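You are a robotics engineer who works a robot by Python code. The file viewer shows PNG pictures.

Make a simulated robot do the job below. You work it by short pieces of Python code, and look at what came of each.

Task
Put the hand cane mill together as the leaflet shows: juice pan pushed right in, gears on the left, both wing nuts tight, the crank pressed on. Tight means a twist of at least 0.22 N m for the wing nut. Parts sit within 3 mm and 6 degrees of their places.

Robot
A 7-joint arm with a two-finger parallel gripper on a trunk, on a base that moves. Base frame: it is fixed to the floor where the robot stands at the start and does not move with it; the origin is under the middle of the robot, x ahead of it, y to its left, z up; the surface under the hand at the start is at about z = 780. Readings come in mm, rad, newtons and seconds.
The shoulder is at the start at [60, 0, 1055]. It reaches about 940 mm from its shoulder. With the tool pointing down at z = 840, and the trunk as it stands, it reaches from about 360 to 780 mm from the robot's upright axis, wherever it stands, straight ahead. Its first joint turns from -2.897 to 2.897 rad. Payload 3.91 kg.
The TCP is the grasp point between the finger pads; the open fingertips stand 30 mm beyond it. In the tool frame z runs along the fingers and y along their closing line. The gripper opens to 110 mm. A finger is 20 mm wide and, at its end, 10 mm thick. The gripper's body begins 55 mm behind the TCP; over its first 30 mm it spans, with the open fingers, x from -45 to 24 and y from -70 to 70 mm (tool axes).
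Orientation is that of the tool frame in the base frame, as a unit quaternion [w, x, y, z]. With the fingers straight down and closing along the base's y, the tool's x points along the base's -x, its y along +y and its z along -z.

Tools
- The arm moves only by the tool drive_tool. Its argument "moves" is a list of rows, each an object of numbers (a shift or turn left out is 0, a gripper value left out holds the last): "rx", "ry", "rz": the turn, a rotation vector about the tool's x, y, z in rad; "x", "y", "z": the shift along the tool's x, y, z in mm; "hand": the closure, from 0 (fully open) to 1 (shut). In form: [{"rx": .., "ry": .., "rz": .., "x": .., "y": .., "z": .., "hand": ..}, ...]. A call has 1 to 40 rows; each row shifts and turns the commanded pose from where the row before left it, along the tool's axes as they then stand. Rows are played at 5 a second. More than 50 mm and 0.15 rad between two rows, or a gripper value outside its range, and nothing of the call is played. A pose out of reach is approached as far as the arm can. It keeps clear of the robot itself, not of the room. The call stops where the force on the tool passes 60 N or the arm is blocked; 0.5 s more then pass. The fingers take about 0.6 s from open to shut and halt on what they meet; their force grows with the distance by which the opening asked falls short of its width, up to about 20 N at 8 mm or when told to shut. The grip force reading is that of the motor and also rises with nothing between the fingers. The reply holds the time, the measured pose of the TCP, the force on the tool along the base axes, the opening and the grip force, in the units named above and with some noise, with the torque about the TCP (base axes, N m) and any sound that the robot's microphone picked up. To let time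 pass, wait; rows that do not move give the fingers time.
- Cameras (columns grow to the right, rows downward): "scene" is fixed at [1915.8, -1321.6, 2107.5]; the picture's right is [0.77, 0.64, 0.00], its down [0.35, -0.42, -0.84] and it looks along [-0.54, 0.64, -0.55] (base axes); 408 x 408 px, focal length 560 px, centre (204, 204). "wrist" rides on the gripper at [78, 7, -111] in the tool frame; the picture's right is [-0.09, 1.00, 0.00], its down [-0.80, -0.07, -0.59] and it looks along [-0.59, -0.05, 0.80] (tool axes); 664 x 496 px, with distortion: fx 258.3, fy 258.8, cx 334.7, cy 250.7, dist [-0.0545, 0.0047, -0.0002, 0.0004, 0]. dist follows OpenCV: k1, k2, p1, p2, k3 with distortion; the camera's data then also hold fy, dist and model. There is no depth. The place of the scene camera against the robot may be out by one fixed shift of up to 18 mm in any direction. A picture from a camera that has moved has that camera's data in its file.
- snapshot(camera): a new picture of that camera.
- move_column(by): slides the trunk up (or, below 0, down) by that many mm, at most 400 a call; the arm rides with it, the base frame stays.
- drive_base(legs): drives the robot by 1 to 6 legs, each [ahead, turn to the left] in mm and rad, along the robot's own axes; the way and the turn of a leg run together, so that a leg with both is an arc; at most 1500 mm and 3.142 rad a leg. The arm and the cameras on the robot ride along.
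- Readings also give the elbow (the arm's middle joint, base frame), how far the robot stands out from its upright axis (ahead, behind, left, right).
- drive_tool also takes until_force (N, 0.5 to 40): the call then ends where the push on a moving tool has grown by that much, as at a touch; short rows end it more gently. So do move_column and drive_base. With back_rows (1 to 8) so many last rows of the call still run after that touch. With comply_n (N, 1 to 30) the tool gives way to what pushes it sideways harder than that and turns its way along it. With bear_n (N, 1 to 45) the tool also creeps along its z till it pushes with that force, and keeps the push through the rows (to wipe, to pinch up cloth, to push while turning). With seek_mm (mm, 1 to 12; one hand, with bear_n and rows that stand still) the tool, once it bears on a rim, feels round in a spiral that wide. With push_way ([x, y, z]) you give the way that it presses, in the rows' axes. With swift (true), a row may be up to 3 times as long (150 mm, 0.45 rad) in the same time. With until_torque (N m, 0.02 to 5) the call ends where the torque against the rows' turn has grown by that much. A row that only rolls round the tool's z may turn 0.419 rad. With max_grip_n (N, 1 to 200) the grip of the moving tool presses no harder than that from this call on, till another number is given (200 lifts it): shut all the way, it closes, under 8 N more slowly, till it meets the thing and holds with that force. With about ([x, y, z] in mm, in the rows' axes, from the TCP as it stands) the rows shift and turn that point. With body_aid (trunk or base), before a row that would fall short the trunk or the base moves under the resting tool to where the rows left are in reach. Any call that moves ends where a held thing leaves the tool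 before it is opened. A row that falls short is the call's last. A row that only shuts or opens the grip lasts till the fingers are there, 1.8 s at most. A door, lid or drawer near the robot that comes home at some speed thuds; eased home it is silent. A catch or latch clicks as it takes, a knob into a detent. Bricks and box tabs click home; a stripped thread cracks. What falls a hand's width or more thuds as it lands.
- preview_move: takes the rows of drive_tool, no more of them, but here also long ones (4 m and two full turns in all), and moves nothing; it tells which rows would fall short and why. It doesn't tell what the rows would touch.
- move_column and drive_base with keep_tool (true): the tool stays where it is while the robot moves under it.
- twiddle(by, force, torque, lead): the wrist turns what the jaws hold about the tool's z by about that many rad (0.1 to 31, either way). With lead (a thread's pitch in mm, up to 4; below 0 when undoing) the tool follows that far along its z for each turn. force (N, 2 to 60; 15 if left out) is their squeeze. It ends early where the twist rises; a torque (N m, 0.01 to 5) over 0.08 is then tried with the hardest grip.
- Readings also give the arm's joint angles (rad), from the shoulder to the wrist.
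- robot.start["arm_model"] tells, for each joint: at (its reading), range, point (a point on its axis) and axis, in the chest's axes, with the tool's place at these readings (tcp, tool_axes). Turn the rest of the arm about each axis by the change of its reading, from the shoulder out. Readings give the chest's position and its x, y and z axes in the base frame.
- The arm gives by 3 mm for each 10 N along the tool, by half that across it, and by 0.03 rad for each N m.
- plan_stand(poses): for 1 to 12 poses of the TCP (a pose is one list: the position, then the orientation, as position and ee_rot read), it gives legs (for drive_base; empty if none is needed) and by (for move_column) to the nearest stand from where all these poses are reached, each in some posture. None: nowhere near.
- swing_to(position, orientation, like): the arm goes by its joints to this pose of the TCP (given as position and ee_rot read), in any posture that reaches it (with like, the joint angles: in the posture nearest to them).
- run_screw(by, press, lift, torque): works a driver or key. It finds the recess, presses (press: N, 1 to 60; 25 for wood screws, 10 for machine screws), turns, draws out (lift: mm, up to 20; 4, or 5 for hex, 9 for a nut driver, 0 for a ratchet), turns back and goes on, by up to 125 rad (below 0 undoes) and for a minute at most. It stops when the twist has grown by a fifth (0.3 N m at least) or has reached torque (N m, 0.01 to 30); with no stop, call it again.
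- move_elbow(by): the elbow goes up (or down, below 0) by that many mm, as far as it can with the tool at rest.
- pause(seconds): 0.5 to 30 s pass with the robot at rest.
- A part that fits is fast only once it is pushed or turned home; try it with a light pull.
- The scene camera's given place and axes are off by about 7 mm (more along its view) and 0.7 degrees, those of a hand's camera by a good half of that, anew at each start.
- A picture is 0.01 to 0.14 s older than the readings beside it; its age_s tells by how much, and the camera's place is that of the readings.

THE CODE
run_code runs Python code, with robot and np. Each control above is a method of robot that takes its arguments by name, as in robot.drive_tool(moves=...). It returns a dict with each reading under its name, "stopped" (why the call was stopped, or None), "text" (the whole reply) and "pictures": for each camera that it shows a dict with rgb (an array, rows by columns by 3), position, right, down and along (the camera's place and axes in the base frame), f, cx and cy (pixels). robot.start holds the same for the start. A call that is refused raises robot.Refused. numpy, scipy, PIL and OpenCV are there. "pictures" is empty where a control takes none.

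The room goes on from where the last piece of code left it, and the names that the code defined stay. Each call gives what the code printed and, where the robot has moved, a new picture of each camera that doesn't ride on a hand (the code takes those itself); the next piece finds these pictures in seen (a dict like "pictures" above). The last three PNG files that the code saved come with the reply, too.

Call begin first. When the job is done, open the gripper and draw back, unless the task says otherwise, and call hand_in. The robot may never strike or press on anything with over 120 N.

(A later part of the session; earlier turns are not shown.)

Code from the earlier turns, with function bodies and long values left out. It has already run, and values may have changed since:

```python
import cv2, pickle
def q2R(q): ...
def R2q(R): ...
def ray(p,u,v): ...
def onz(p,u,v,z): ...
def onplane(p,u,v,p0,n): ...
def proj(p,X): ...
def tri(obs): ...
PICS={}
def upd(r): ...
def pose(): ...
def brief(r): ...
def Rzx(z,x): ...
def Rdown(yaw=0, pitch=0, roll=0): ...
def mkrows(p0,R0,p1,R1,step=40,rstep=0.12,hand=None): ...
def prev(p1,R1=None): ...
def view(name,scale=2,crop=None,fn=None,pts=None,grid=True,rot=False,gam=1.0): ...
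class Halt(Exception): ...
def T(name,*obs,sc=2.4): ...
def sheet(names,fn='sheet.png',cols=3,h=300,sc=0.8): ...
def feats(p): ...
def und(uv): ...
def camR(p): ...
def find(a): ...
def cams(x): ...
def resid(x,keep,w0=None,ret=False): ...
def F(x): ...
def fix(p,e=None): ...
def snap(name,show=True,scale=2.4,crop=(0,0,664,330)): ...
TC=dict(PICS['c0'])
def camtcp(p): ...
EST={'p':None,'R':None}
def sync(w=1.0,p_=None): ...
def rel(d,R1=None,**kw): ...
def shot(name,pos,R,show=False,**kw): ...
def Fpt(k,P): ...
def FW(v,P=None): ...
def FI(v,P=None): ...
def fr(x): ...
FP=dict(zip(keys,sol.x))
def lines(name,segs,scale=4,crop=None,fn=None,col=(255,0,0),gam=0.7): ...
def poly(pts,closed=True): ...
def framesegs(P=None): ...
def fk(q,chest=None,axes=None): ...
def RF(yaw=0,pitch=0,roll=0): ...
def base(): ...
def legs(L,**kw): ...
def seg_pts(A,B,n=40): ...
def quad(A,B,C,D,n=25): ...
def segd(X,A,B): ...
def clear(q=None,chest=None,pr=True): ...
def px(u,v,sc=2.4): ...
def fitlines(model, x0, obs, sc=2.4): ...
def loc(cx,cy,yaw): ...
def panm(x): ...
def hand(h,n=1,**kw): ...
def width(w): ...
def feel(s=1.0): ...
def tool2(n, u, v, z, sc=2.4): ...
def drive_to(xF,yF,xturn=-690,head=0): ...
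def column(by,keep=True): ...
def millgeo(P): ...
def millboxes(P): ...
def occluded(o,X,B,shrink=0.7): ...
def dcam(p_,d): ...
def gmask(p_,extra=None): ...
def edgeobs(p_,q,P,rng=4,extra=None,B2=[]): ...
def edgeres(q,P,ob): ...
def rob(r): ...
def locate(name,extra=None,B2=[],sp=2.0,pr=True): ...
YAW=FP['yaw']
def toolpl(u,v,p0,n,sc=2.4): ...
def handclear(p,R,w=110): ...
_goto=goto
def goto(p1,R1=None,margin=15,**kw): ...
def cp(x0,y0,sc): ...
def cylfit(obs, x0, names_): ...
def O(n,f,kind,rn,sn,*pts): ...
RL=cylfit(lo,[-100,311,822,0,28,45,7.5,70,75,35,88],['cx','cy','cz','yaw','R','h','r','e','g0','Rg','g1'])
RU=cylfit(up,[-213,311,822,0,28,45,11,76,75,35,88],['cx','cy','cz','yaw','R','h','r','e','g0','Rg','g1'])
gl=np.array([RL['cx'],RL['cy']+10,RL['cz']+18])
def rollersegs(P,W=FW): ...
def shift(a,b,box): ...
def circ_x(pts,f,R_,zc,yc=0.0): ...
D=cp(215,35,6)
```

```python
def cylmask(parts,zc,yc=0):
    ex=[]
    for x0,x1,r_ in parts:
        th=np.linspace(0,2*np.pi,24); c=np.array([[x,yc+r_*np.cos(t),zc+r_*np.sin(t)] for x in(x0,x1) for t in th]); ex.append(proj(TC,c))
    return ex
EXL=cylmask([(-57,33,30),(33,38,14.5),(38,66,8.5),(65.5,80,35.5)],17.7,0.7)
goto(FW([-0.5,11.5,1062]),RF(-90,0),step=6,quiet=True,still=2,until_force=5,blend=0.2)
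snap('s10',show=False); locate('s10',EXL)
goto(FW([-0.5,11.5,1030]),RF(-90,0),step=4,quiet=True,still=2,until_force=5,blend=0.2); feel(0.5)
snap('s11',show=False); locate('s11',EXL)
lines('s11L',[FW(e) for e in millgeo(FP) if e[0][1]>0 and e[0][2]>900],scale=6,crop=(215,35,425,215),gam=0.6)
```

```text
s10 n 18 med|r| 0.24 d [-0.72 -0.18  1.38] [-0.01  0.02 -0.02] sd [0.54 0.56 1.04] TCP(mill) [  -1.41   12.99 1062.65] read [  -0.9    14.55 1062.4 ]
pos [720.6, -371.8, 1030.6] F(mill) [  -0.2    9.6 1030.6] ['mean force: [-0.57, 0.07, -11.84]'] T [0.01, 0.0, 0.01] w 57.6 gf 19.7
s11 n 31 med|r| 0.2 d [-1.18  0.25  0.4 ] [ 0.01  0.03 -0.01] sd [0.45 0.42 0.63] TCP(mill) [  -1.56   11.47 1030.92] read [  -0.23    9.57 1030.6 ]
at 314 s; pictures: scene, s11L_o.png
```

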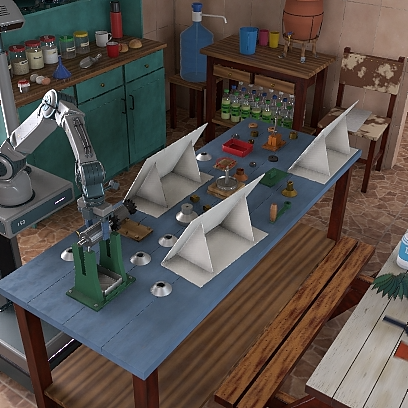

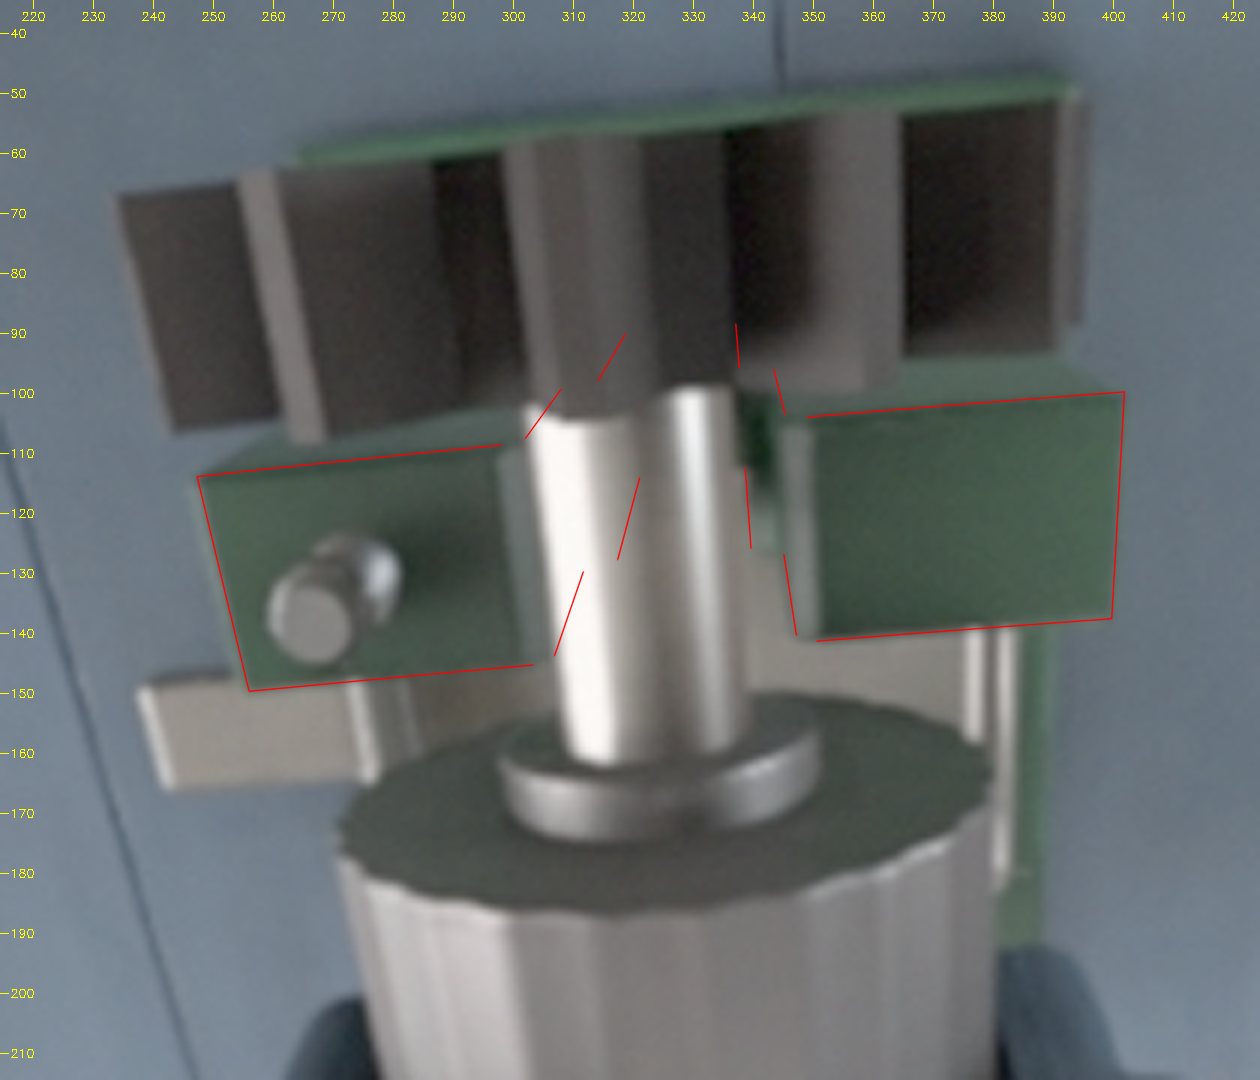

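```python
def relF(d,R1=None,**kw): return goto(FW(FI(EST['p'])+np.array(d,float)),R1,**kw)
relF([0.8,0.6,-6],step=3,quiet=True,blend=0,until_force=4,margin=None,still=2)
snap('s12',show=False); locate('s12',EXL)
r=relF([0,0,-30],step=2,blend=0,until_force=4,margin=None,ok=True); feel(0.5)
snap('s13',show=False); locate('s13',EXL); view('s13',scale=5,crop=(195,15,445,265),gam=0.6)
```

```text
s12 n 42 med|r| 0.27 d [-0.46 -0.67  1.64] [-0.01  0.    0.01] sd [0.46 0.42 0.88] TCP(mill) [   0.6    11.61 1023.94] read [   1.38    9.63 1023.7 ]
t 318.3 pos [721.6, -371.2, 993.6] q [0.002, 0.674, 0.738, -0.001] F [0.6, -0.6, -12.1] T [-0.06, 0.01, -0.04] w 57.6 gf 19.7 stop None
   > joints allow a turn about the tool's z of: [2.269, -5.061]
pos [721.6, -371.2, 993.7] F(mill) [  0.8  10.1 993.7] ['mean force: [0.09, -0.3, -12.37]'] T [0.0, 0.01, 0.0] w 57.6 gf 20.1
s13 n 51 med|r| 0.29 d [-1.49  1.13  0.04] [-0.02  0.01 -0.09] sd [0.37 0.33 0.55] TCP(mill) [  0.11  11.84 993.94] read [  0.82  10.08 993.7 ]
at 319 s; pictures: scene, s13.png
```

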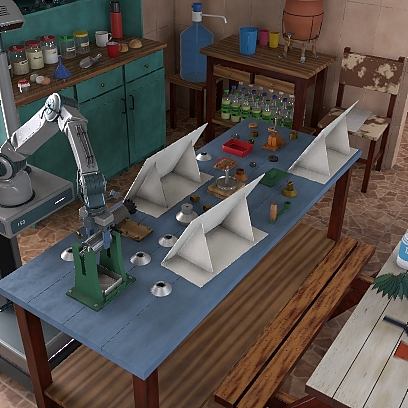

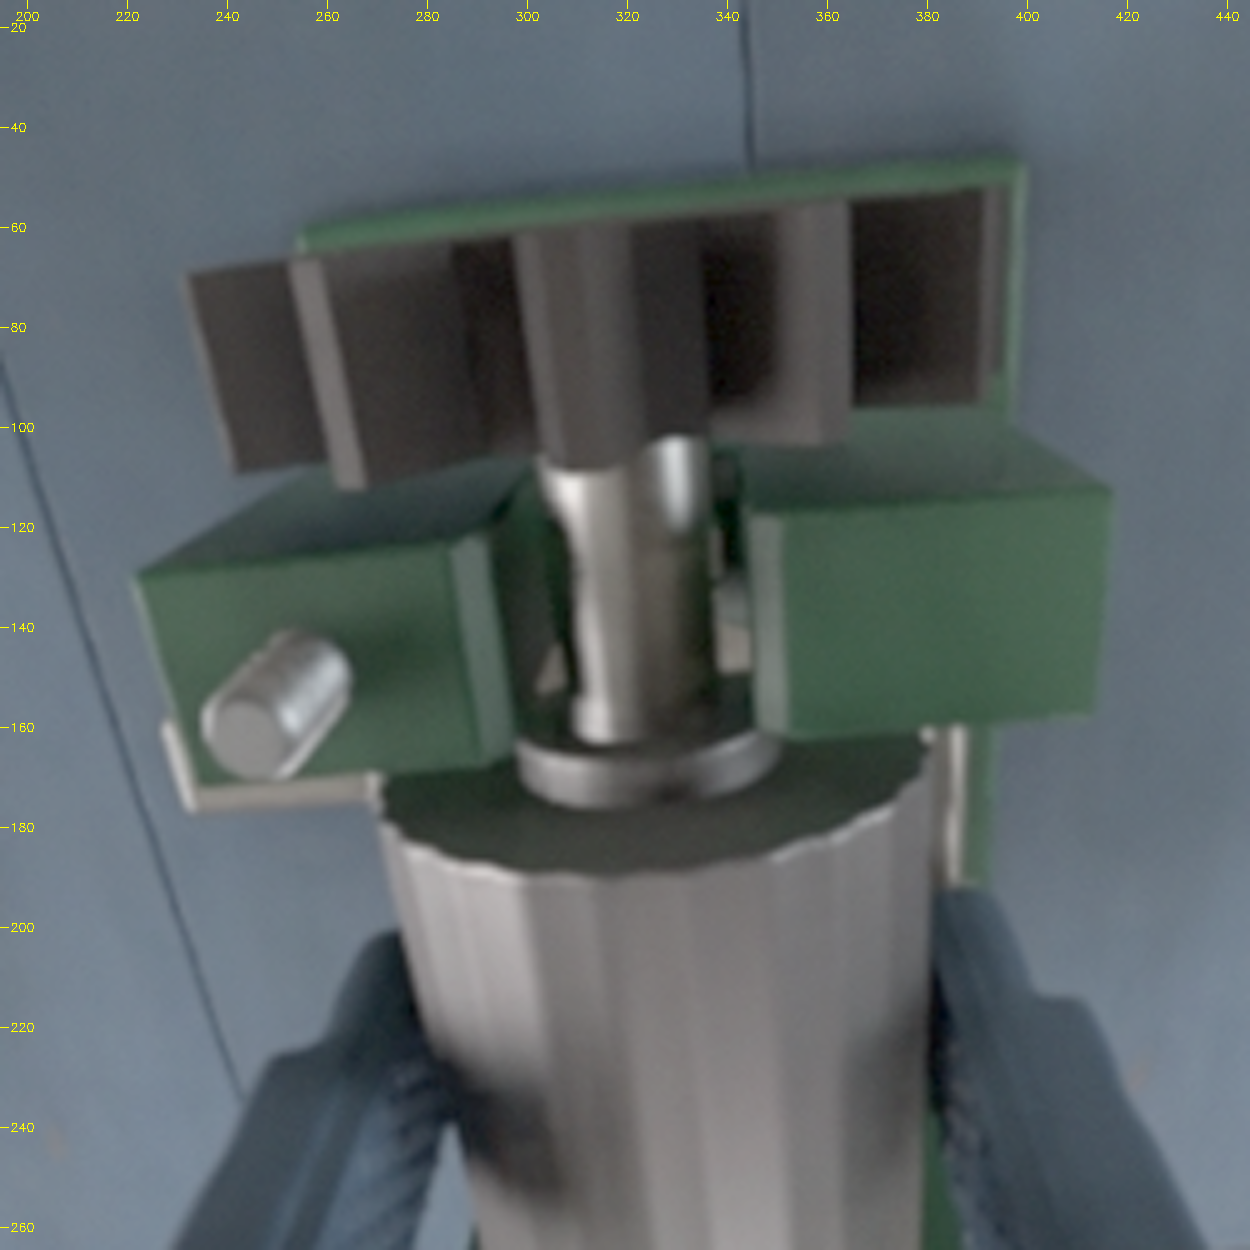

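```python
print(shift('s8','s13',(295,150,355,195)),shift('s8','s13',(225,50,400,115)))
r=relF([-0.6,0,-14],step=2,blend=0,until_force=4,margin=None,ok=True); feel(0.5)
if not r['stopped']:
    r=relF([0,0,-25],step=1.5,blend=0,until_force=4,margin=None,ok=True); feel(0.5)
snap('s14',show=False); locate('s14',EXL); view('s14',scale=4,crop=(165,15,475,275),gam=0.6)
print(shift('s8','s14',(225,50,400,115)))
```

```text
(-0.26, 1.84, 0.784) (-0.35, 3.13, 0.817)
t 320.7 pos [721.0, -370.4, 980.3] q [0.002, 0.674, 0.738, -0.001] F [-0.5, -1.2, -12.8] T [0.02, -0.06, -0.03] w 57.6 gf 20.3 stop None
   > joints allow a turn about the tool's z of: [2.269, -5.061]
pos [721.0, -370.4, 980.3] F(mill) [  0.3  10.9 980.3] ['mean force: [-0.64, -0.18, -12.91]'] T [0.02, 0.01, -0.03] w 57.6 gf 20.3
t 322.6 pos [720.5, -370.7, 977.1] q [0.001, 0.674, 0.738, -0.002] F [0.1, -2.6, -12.7] T [-0.03, 0.02, 0.03] w 57.6 gf 19.9 stop stopped in row 4: the force on the tool changed by as much as was asked; the commanded pose now lies on the row's line, as far along as the tool got
   > joints allow a turn about the tool's z of: [2.269, -5.061]
   > stopped in row 4: the force on the tool changed by as much as was asked; the commanded pose now lies on the row's line, as far along as the tool got
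pos [720.5, -370.7, 977.1] F(mill) [ -0.2  10.7 977.1] ['mean force: [-0.06, -2.53, -12.8]'] T [0.0, 0.01, 0.01] w 57.6 gf 20.3
s14 n 58 med|r| 0.16 d [-1.51  2.32  0.78] [0.01 0.   0.02] sd [0.32 0.27 0.39] TCP(mill) [ -1.28  12.01 977.06] read [ -0.23  10.68 977.1 ]
(-1.1, 2.07, 0.704)
at 323 s; pictures: scene, s14.png
```

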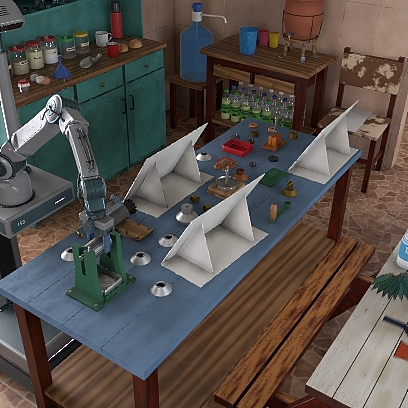

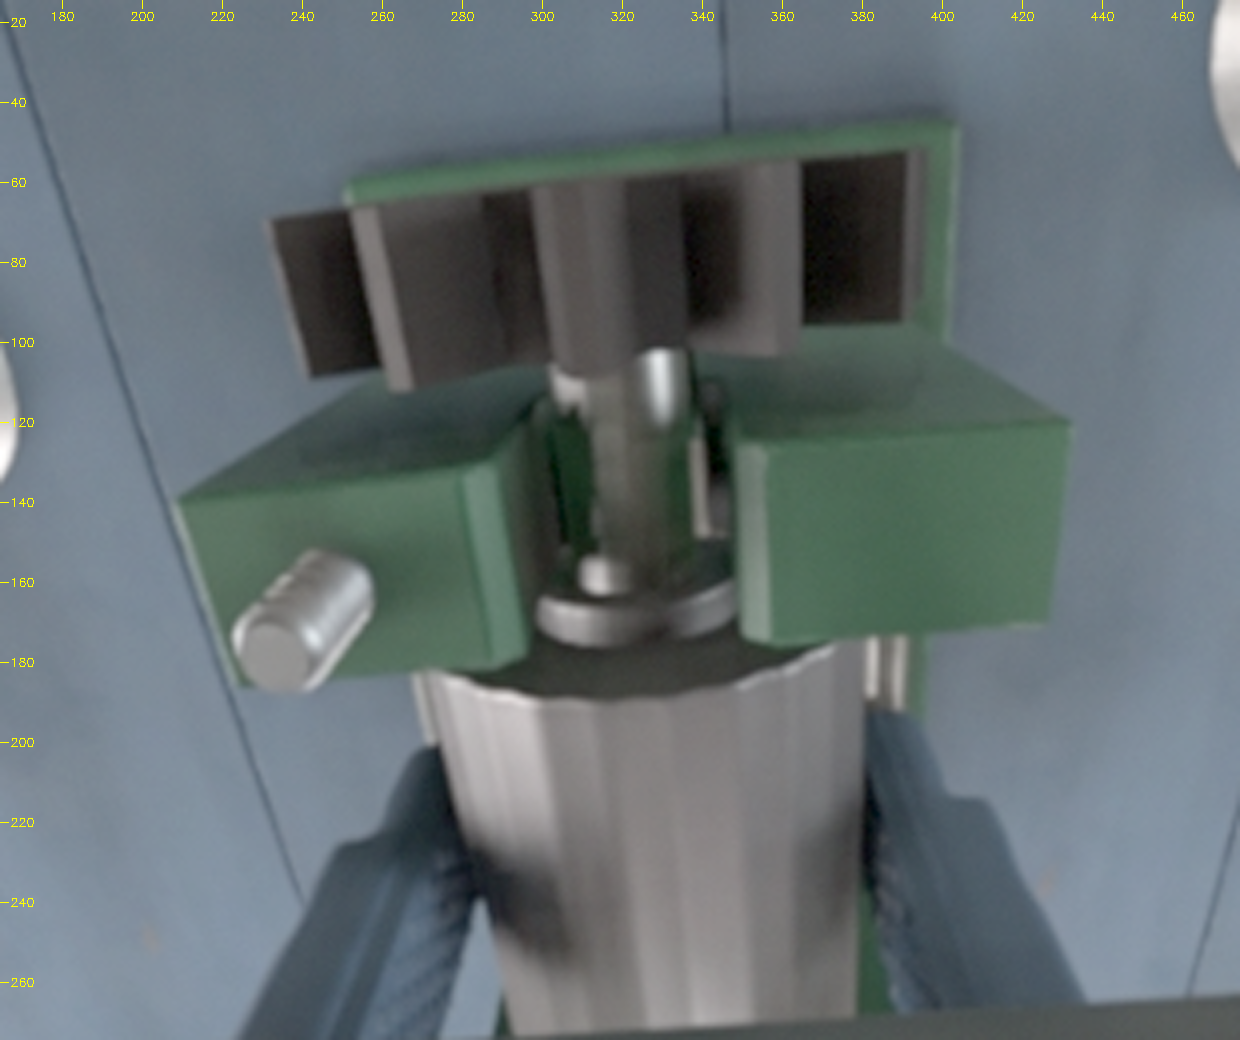

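```python
import re
def mforce(r):
    m=re.search(r'mean force: \[(.*?)\]',r['text']); F=np.array([float(v) for v in m.group(1).split(',')]) if m else np.array(r['force'])
    a=np.radians(YAW); return np.array([np.cos(a)*F[0]+np.sin(a)*F[1],-np.sin(a)*F[0]+np.cos(a)*F[1],F[2]])
def sink(zend,W,dz=5,gain=0.25,uf=5,stopF=3,step=1.5,n=30):
    corr=np.zeros(2)
    for k in range(n):
        z=EST['p'][2]; d=min(dz,z-zend)
        if d<0.2: break
        r=_goto(FW(FI(EST['p'])+[corr[0],corr[1],-d]),step=step,blend=0,until_force=uf,ok=True,quiet=True) 
        st=r['stopped']; r=upd(robot.pause(seconds=0.5)); F=mforce(r)
        print(FI(r['position']).round(1),F.round(1),r['wrist_torque'],r['grip_width'],'STOP' if st else '')
        corr=np.clip(gain*F[:2]*(np.abs(F[:2])>0.6),-1,1)
        if F[2]>-W+stopF or (st and np.abs(F[:2]).max()<1.0): return False
    return True
relF([0,-0.9,0],blend=0,margin=None,quiet=True); feel(0.5)
sink(925,12.2)
snap('s15',show=False); locate('s15',EXL); view('s15',scale=3,crop=(125,15,515,295),gam=0.6)
```

```text
pos [720.6, -370.8, 976.7] F(mill) [ -0.1  10.6 976.7] ['mean force: [-0.06, -0.76, -11.82]'] T [0.01, -0.01, 0.04] w 57.6 gf 20.1
[ -0.7  10.5 971.5] [  0.2  -0.4 -12.1] [0.02, 0.01, 0.05] 57.6 
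[ -1.3   8.9 967.1] [ -0.3  -0.3 -12.1] [0.0, 0.0, 0.01] 57.6 
[  0.8   9.3 962.1] [  1.   -0.4 -12.8] [0.06, -0.02, -0.05] 57.6 
[ -1.    8.2 958.3] [ -0.1  -0.1 -12. ] [-0.01, 0.0, 0.02] 57.6 
[  0.7   9.6 952.8] [ -0.  -0. -12.] [0.03, -0.02, -0.02] 57.6 
[  0.4   9.8 947.7] [  0.    0.3 -12.5] [0.04, 0.0, 0.01] 57.6 
[  1.3   9.6 943.3] [ -0.3  -0.  -12. ] [0.05, 0.0, 0.0] 57.6 
[ -0.5  10.3 939.2] [ -0.2   0.2 -12.8] [0.03, -0.01, 0.02] 57.6 
[  0.2   9.7 933.3] [ -0.2   0.1 -12.1] [0.02, -0.01, 0.0] 57.6 
[ -1.3   9.9 928.9] [ -0.1  -0.2 -12.1] [0.06, 0.0, 0.02] 57.6 
[  0.    9.3 926. ] [  0.1  -0.2 -11.7] [0.01, -0.02, 0.01] 57.6 
s15 n 62 med|r| 0.11 d [-0.32  0.47 -0.3 ] [ 0.02  0.06 -0.1 ] sd [0.22 0.13 0.26] TCP(mill) [ -0.82  11.18 925.82] read [  0.05   9.35 926.  ]
at 342 s; pictures: scene, s15.png
```

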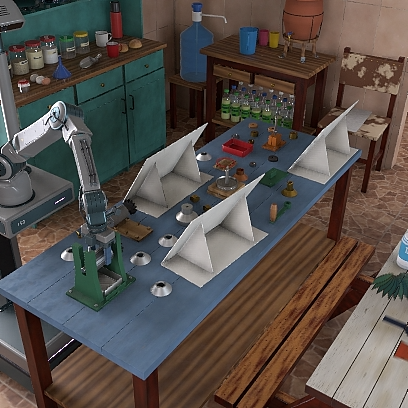

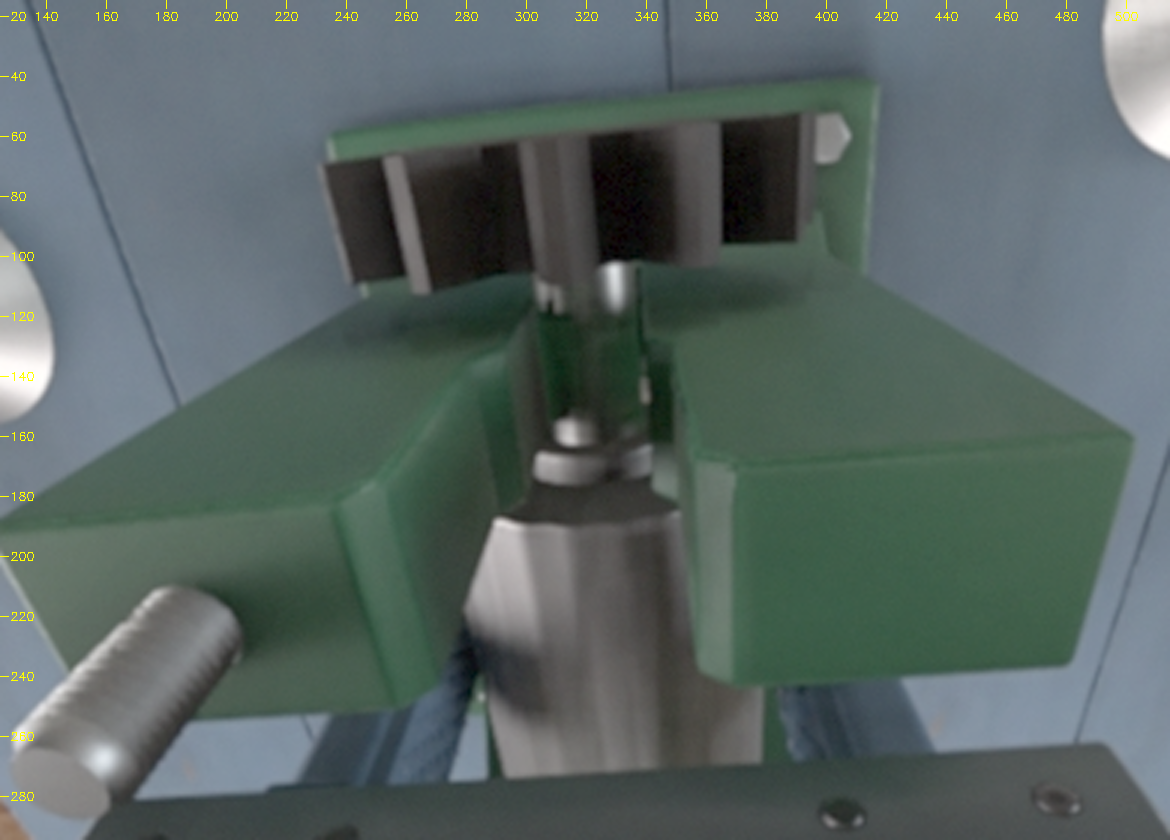

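```python
sink(916,12.2)
for k in range(10):
    r=relF([0,0,-1.5],blend=0,margin=None,quiet=True,still=3); F=mforce(r); print(FI(r['position']).round(1),F.round(1),r['wrist_torque'])
    if F[2]>-1.5: break
snap('s16',show=False); locate('s16',EXL); view('s16',scale=3,crop=(125,15,515,295),gam=0.6)
print(shift('s8','s16',(225,50,400,115)))
```

```text
[ -0.6   8.7 923.1] [  0.1   0.4 -12.2] [0.0, 0.02, 0.04] 57.6 
[ -1.    9.1 917.8] [  0.4   0.5 -12. ] [-0.01, -0.01, -0.02] 57.6 
[ -0.5   9.8 917.7] [  0.2   0.  -12.2] [0.05, -0.02, -0.01]
[  0.   10.1 915.9] [  0.2  -0.2 -12.1] [0.01, 0.0, 0.02]
[ -0.4  10.5 914. ] [ -0.2  -0.  -12.4] [-0.02, -0.01, 0.03]
[ -0.5   9.6 911.6] [  0.2   0.2 -12.6] [0.02, -0.01, -0.01]
[ -1.   10.2 909.6] [  0.4   0.1 -11.2] [0.0, -0.03, -0.04]
[ -0.6  11.1 909.8] [  0.2  -0.5 -10.5] [-0.11, 0.0, 0.01]
[  0.1   9.8 908.2] [-0.7  0.2 -7.9] [-0.05, -0.01, -0.08]
[ -0.2   9.9 908.3] [ 2.5 -0.5 -3.2] [0.0, -0.11, 0.02]
[ -0.3   9.9 908.3] [ 3.1 -0.5 -0.7] [-0.06, -0.08, 0.03]
s16 n 70 med|r| 0.19 d [-0.19  0.71 -0.13] [-0.07  0.11  0.06] sd [0.18 0.08 0.1 ] TCP(mill) [ -1.22  11.22 909.68] read [ -0.3    9.88 908.3 ]
(-0.46, -0.22, 0.741)
at 354 s; pictures: scene, s16.png
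```

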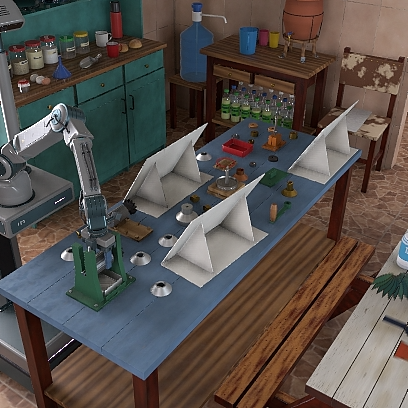

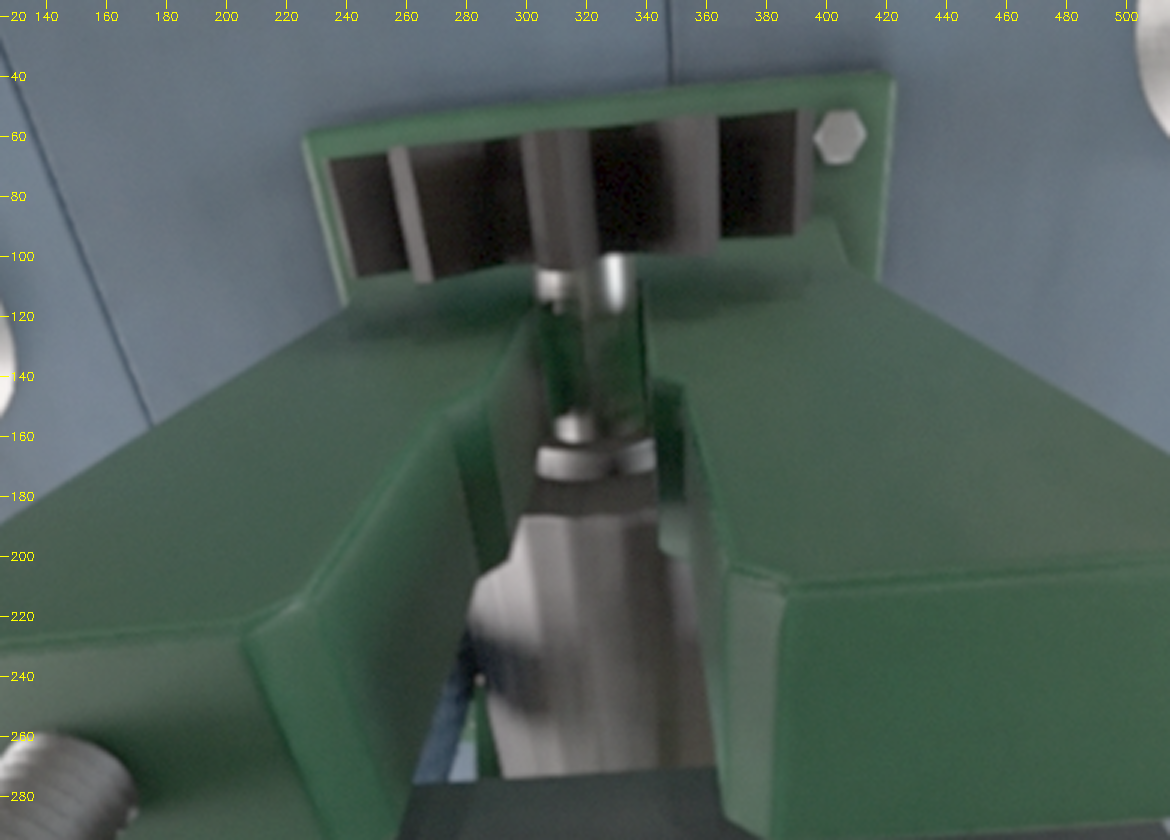

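```python
relF([0.4,0,0.3],blend=0,margin=None,quiet=True)
hand(width(76),2); sync(0.5)
goto(FW([0,10,1060]),RF(-90,0),step=10,until_force=5,margin=None,quiet=True,still=2)
snap('s17',show=False); locate('s17')
shot('s18',FW([0,60,1060]),RF(-90,15)); locate('s18')
RLs=dict(RL,cx=0,cy=0,cz=891.8,yaw=0,g0=78,g1=91.7)
lines('s17L',rollersegs(RLs),scale=5,crop=(220,20,440,260),gam=0.6)
view('s18',scale=5,crop=(220,20,440,260),gam=0.6)
```

```text
t 355.9 pos [720.5, -371.0, 908.7] q [0.001, 0.675, 0.738, -0.002] F [0.6, 0.0, 0.9] T [0.02, -0.02, 0.02] w 75.7 gf 0.0 stop None
   > mean force: [-0.31, 0.08, -1.99]
   > joints allow a turn about the tool's z of: [2.269, -5.061]
s17 n 178 med|r| 0.35 d [-0.9   0.48  0.35] [-0.05  0.01 -0.01] sd [0.45 0.35 0.49] TCP(mill) [   0.29   10.41 1060.01] read [   0.33    9.12 1058.9 ]
s18 n 170 med|r| 0.23 d [-0.91  0.16 -0.82] [ 0.01 -0.02 -0.02] sd [0.4  0.49 0.47] TCP(mill) [   0.42   61.17 1058.67] read [   0.78   59.68 1060.2 ]
at 365 s; pictures: scene, s17L_o.png, s18.png
```

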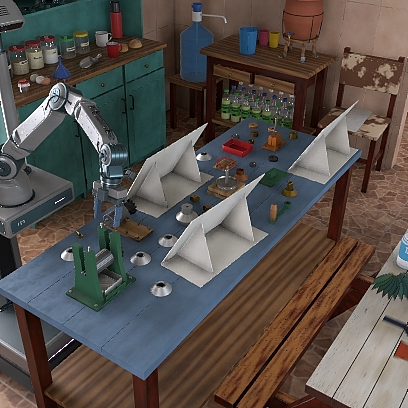

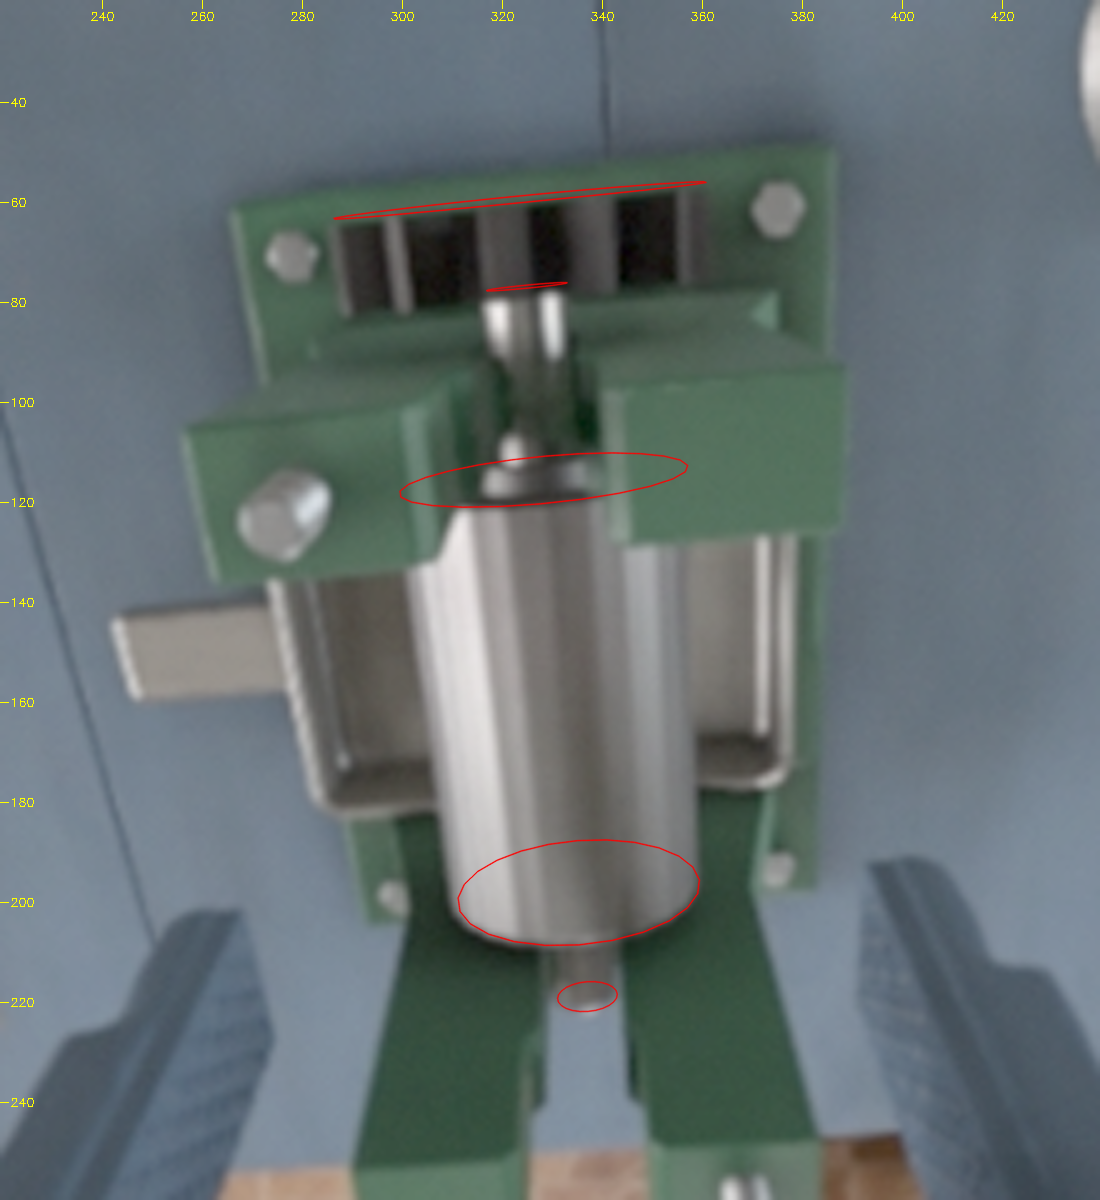

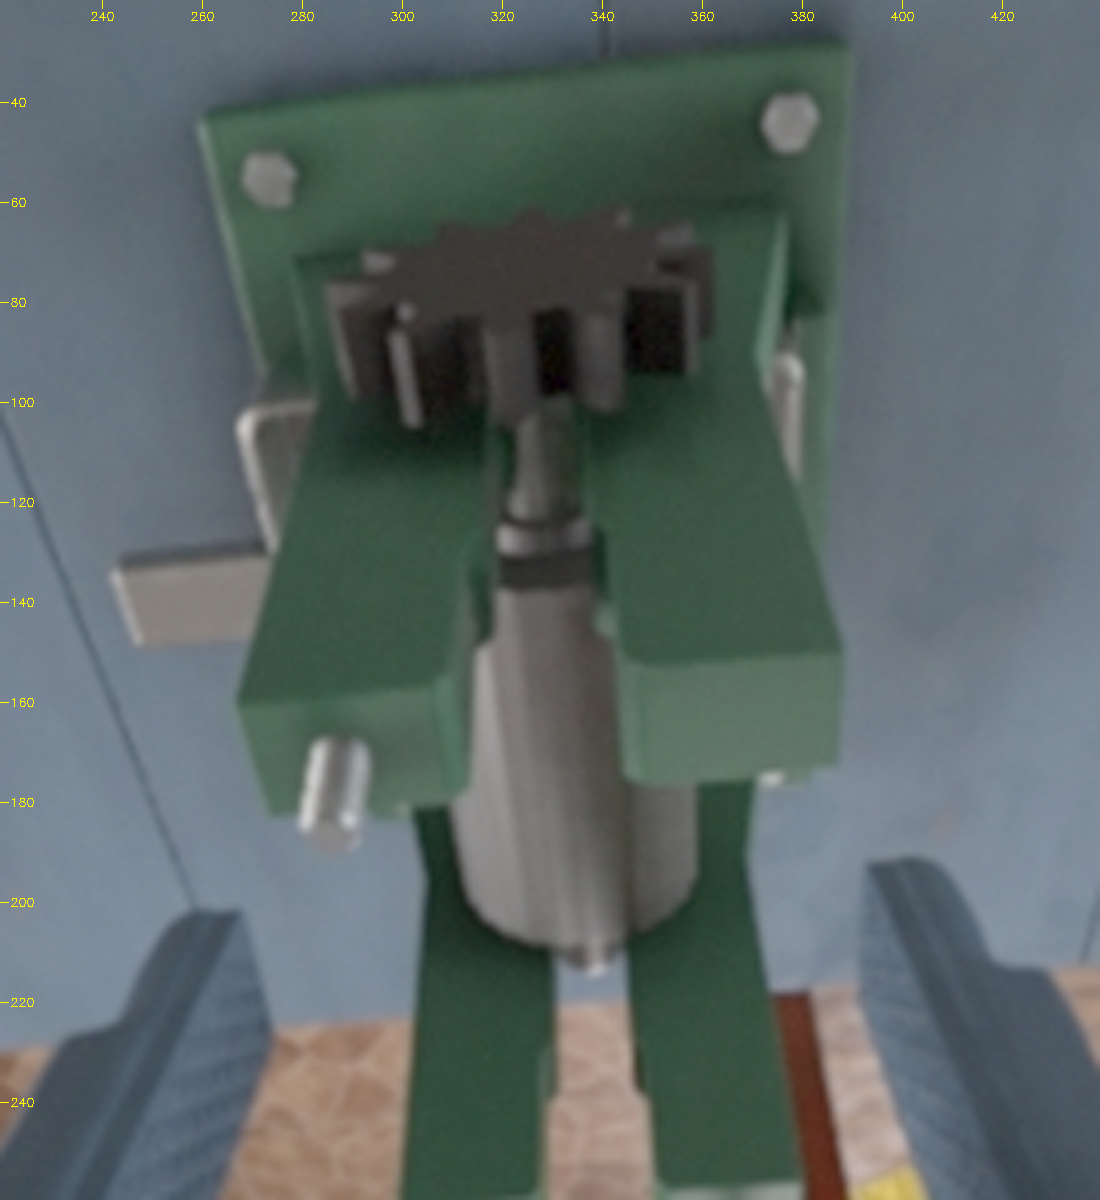

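```python
E_=cp(220,20,5)
for p_ in [(330,288),(403,312),(607,310),(690,290)]:
    X=FI(onplane(PICS['s18L'],*E_(*p_),FW([0,91,0]),FW([0,1,0])-FW([0,0,0]))); d=X-[0,0,891.8]; print(np.degrees(np.arctan2(d[0],d[2])).round(1),np.hypot(d[0],d[2]).round(1),end=' | ')
print()
goto(FW([-120,180,1060]),RF(-10,0),quiet=True); clear()
goto(FW([-200,260,1000]),RF(90,0),quiet=True); clear()
gu=np.array([RU['cx'],RU['cy']+8,RU['cz']+16])
shot('u1',FW(gu+[0,0,55]),RF(90,0)); clear()
lines('u1',rollersegs(RU),scale=4,crop=(200,0,480,290))
```

```text
-86.2 33.9 | -46.0 27.3 | 26.6 31.7 | 50.7 36.1 | 
clear {'mill': ('body', 126)} elbow F [-441.  175. 1408.] q [-0.66  0.28 -0.59  1.87  0.18  1.04  0.18]
clear {'leaf1': ('body2', 147), 'mill': ('cam', 178)} elbow F [-464.  167. 1417.] q [-0.62  0.21 -0.24  2.13  0.06  0.81 -1.23]
clear {'leaf1': ('body2', 74)} elbow F [-405.  237. 1376.] q [-0.72  0.46 -0.18  2.16  0.16  0.53 -1.15]
at 372 s; pictures: scene, u1_o.png
```

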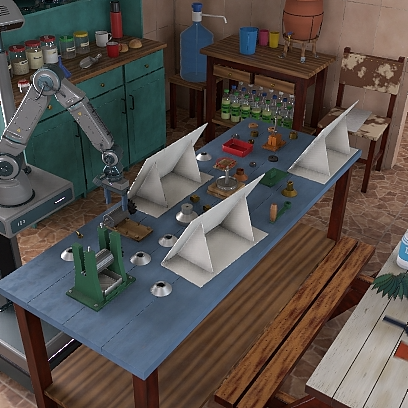

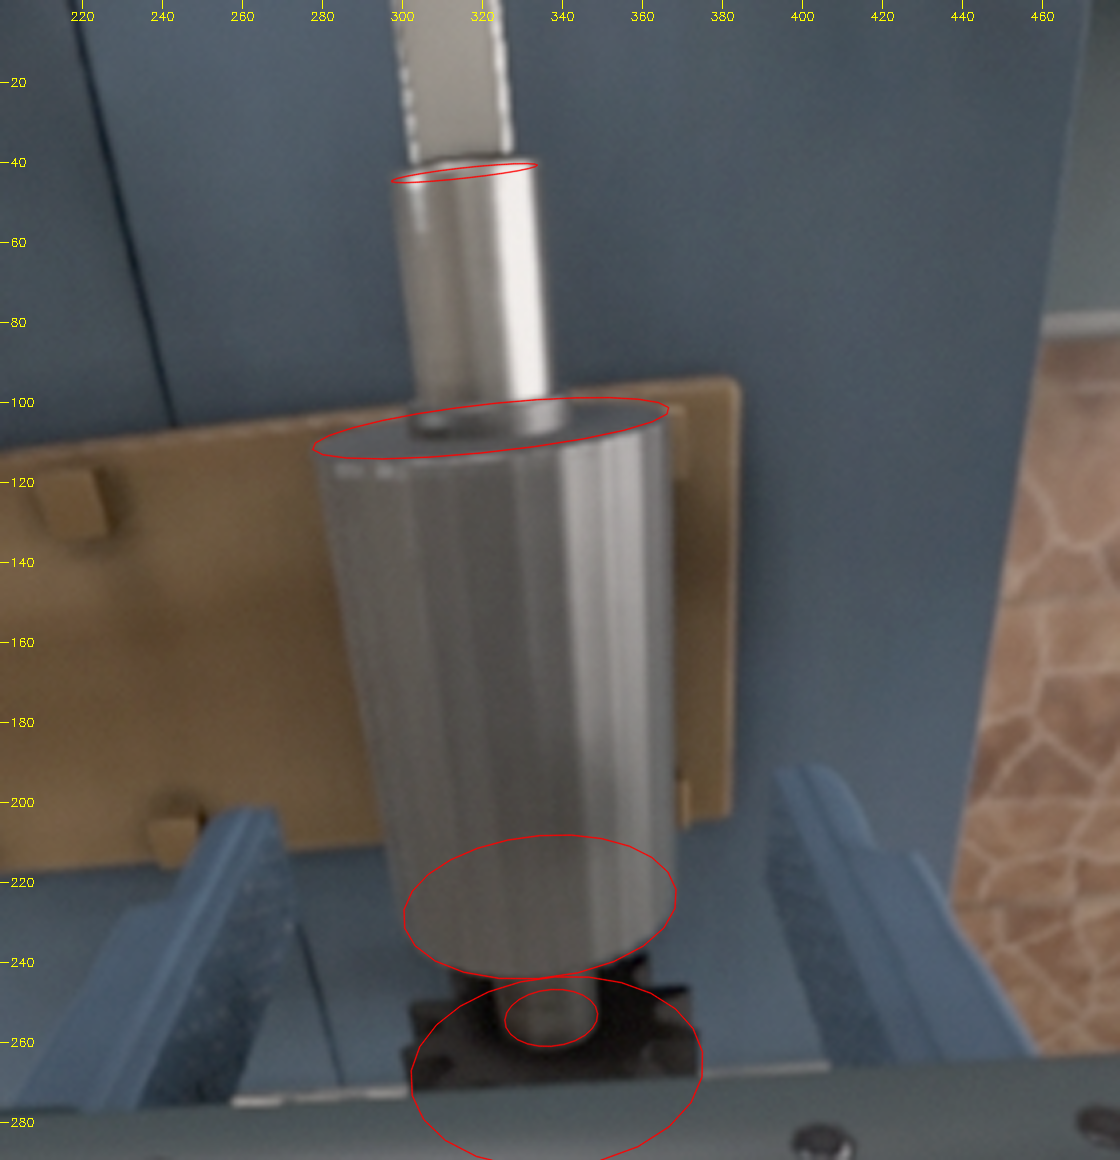

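```python
goto(FW(gu),RF(90,0),until_force=5,step=10); clear(); feel(0.5)
hand(1,3); feel(0.5); snap('u2',show=False)
rel([0,0,14],step=3,quiet=True,blend=0); feel(3); snap('u3',show=False)
print(shift('u2','u3',(280,95,360,135)))
view('u3',scale=5,crop=(215,0,445,280),gam=0.7)
def teeth(P,ph,W=FW):
    S=[]
    for k in range(12):
        a=np.radians(ph+30*k); 
        if np.cos(a)>-0.1: S.append((W([P['cx']+34.4*np.sin(a),P['cy']+P['g0'],P['cz']+34.4*np.cos(a)]),W([P['cx']+34.4*np.sin(a),P['cy']+P['g1'],P['cz']+34.4*np.cos(a)])))
    return S
lines('s17L',teeth(dict(RLs,cy=-0.8),0),scale=10,crop=(275,45,375,95),gam=0.5)
```

```text
t 374.9 pos [478.1, -72.6, 833.8] q [-0.001, 0.736, -0.677, -0.002] F [-0.6, 0.9, -0.7] T [-0.03, -0.01, 0.0] w 75.7 gf 0.1 stop None
   > joints allow a turn about the tool's z of: [5.061, -2.967]
clear {'leaf1': ('wrist', 73)} elbow F [-368.  256. 1347.] q [-0.68  0.6  -0.13  2.16  0.19  0.39 -1.18]
pos [478.1, -72.7, 834.2] F(mill) [-215.5  328.8  834.2] ['mean force: [-0.13, -0.09, 0.34]'] T [-0.03, -0.02, 0.0] w 75.7 gf 0.1
t 376.6 pos [478.1, -72.6, 834.3] q [-0.002, 0.736, -0.677, -0.001] F [3.1, 0.4, -1.2] T [0.16, -0.05, 0.06] w 57.8 gf 20.2 stop None
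   > mean force: [1.2, 0.86, 0.22]
   > joints allow a turn about the tool's z of: [5.061, -2.967]
pos [478.1, -72.6, 834.3] F(mill) [-215.5  328.9  834.3] ['mean force: [2.18, 1.25, 0.22]'] T [-0.14, -0.05, -0.07] w 57.8 gf 19.8
pos [478.3, -71.7, 848.6] F(mill) [-215.2  329.8  848.6] ['mean force: [-0.07, -0.14, -14.19]'] T [0.07, 0.02, -0.02] w 57.8 gf 20.4
(-0.01, -0.71, 0.975)
at 382 s; pictures: scene, u3.png, s17L_o.png
```

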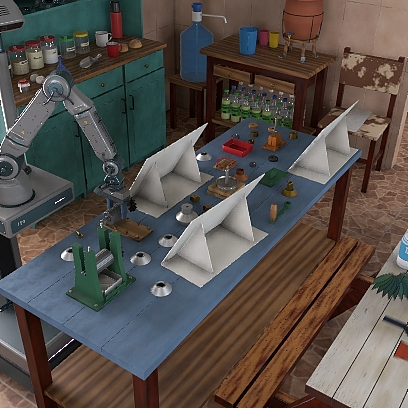

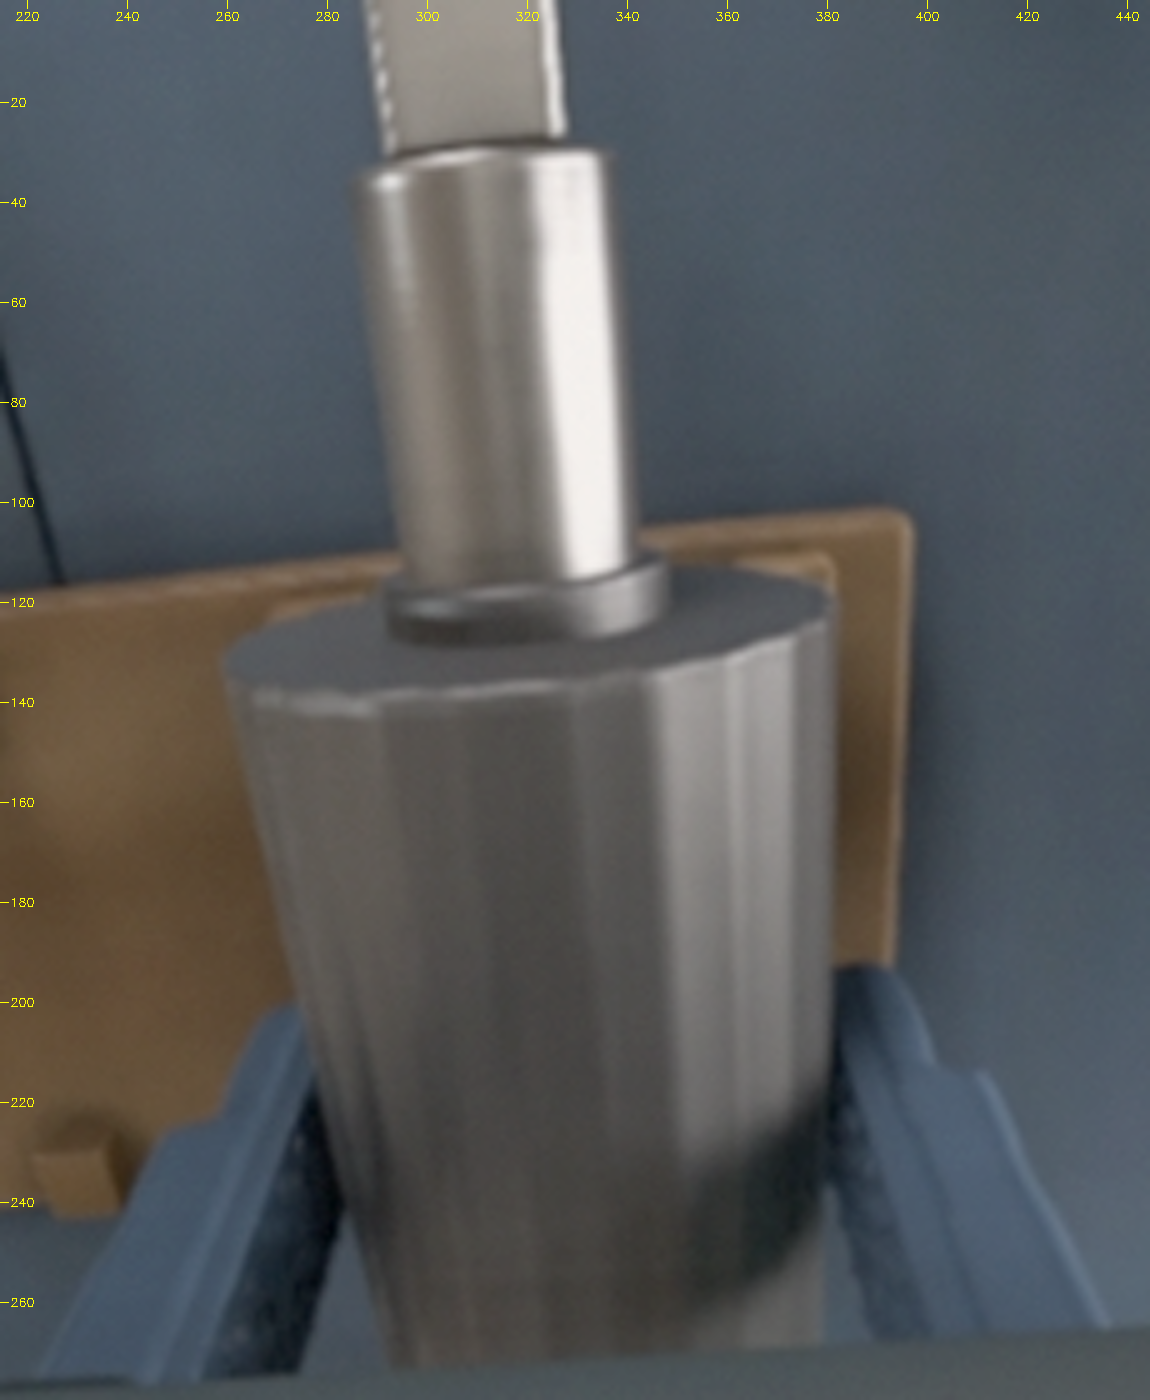

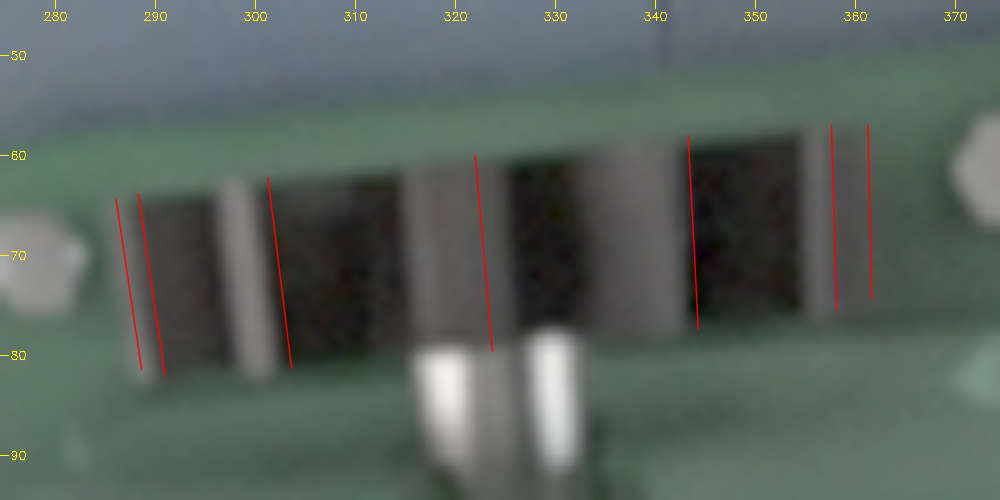

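```python
D=cp(215,0,5)
print('face',circ_x([(300,700),(420,690),(520,683),(620,675),(740,650)],D,28.9,15.7))
print('collar',circ_x([(430,594),(500,588),(590,580)],D,13.3,15.7),'collar root',circ_x([(430,645),(500,645),(590,638)],D,13.3,15.7),'journal end',circ_x([(470,148),(540,146)],D,10.7,15.7))
for p_ in [(358,200),(403,570),(610,200),(638,540),(226,680),(385,1330),(835,640),(832,1000),(384,610),(669,580)]:
    o,d=ray(TC,*D(*p_)); n=np.cross(d,[1,0,0]); n/=np.linalg.norm(n); print(round(float((o-[0,0,15.7])@n),2),end=' ')
print()
goto(FW([-213,320,900]),step=6,quiet=True,blend=0.2)
goto(FW([-130,190,1080]),step=10,quiet=True,blend=0.2); clear(); feel(0.5)
goto(FW([0,8,1080]),step=10,quiet=True,still=2,blend=0.2); clear(); feel(0.5)
snap('u4',show=False); print(shift('u3','u4',(280,95,360,135)))
EXU=cylmask([(-37,53,30),(53,58,14.5),(58,87,11.8),(87,112,11)],15.7,0.7)
locate('u4',EXU)
goto(FW([0,8,1030]),RF(90,0),step=5,quiet=True,still=2,until_force=5,blend=0.2,margin=None)
snap('u5',show=False); locate('u5',EXU)
lines('u5L',[FW(e) for e in millgeo(FP) if e[0][1]<0 and e[0][2]>900],scale=6,crop=(215,0,425,180),gam=0.6)
```

```text
face [53.44 54.36 54.35 53.99 53.95]
collar [58.54 58.77 58.45] collar root [54.35 54.25 53.84] journal end [88.75 88.56]
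-9.69 -10.51 10.82 11.42 -28.36 -27.57 29.38 29.8 -12.82 14.08 
clear {'mill': ('body', 165)} elbow F [-452.  148. 1417.] q [-0.44  0.21 -0.3   1.87  0.08  1.07 -1.45]
pos [577.0, -204.3, 1080.0] F(mill) [-128.5  189.1 1080. ] ['mean force: [0.09, -0.18, -13.98]'] T [0.06, 0.0, 0.0] w 57.8 gf 20.0
clear {'mill': ('body', 134)} elbow F [-328.  109. 1356.] q [-0.07  0.56 -0.38  1.36  0.22  1.26 -1.9 ]
pos [722.2, -374.4, 1079.2] F(mill) [   1.1    6.8 1079.2] ['mean force: [0.07, 0.14, -14.0]'] T [0.06, 0.03, 0.02] w 57.8 gf 20.8
(0.25, -1.12, 0.69)
u4 n 20 med|r| 0.29 d [0.96 1.29 0.07] [ 0.08 -0.01 -0.03] sd [0.64 0.52 1.44] TCP(mill) [   1.81    7.8  1078.73] read [   1.13    6.84 1079.2 ]
u5 n 30 med|r| 0.18 d [0.75 0.83 0.53] [-0.04 -0.02 -0.04] sd [0.45 0.39 0.64] TCP(mill) [   1.75    7.82 1029.89] read [   0.45    8.21 1028.9 ]
at 398 s; pictures: scene, u5L_o.png
```

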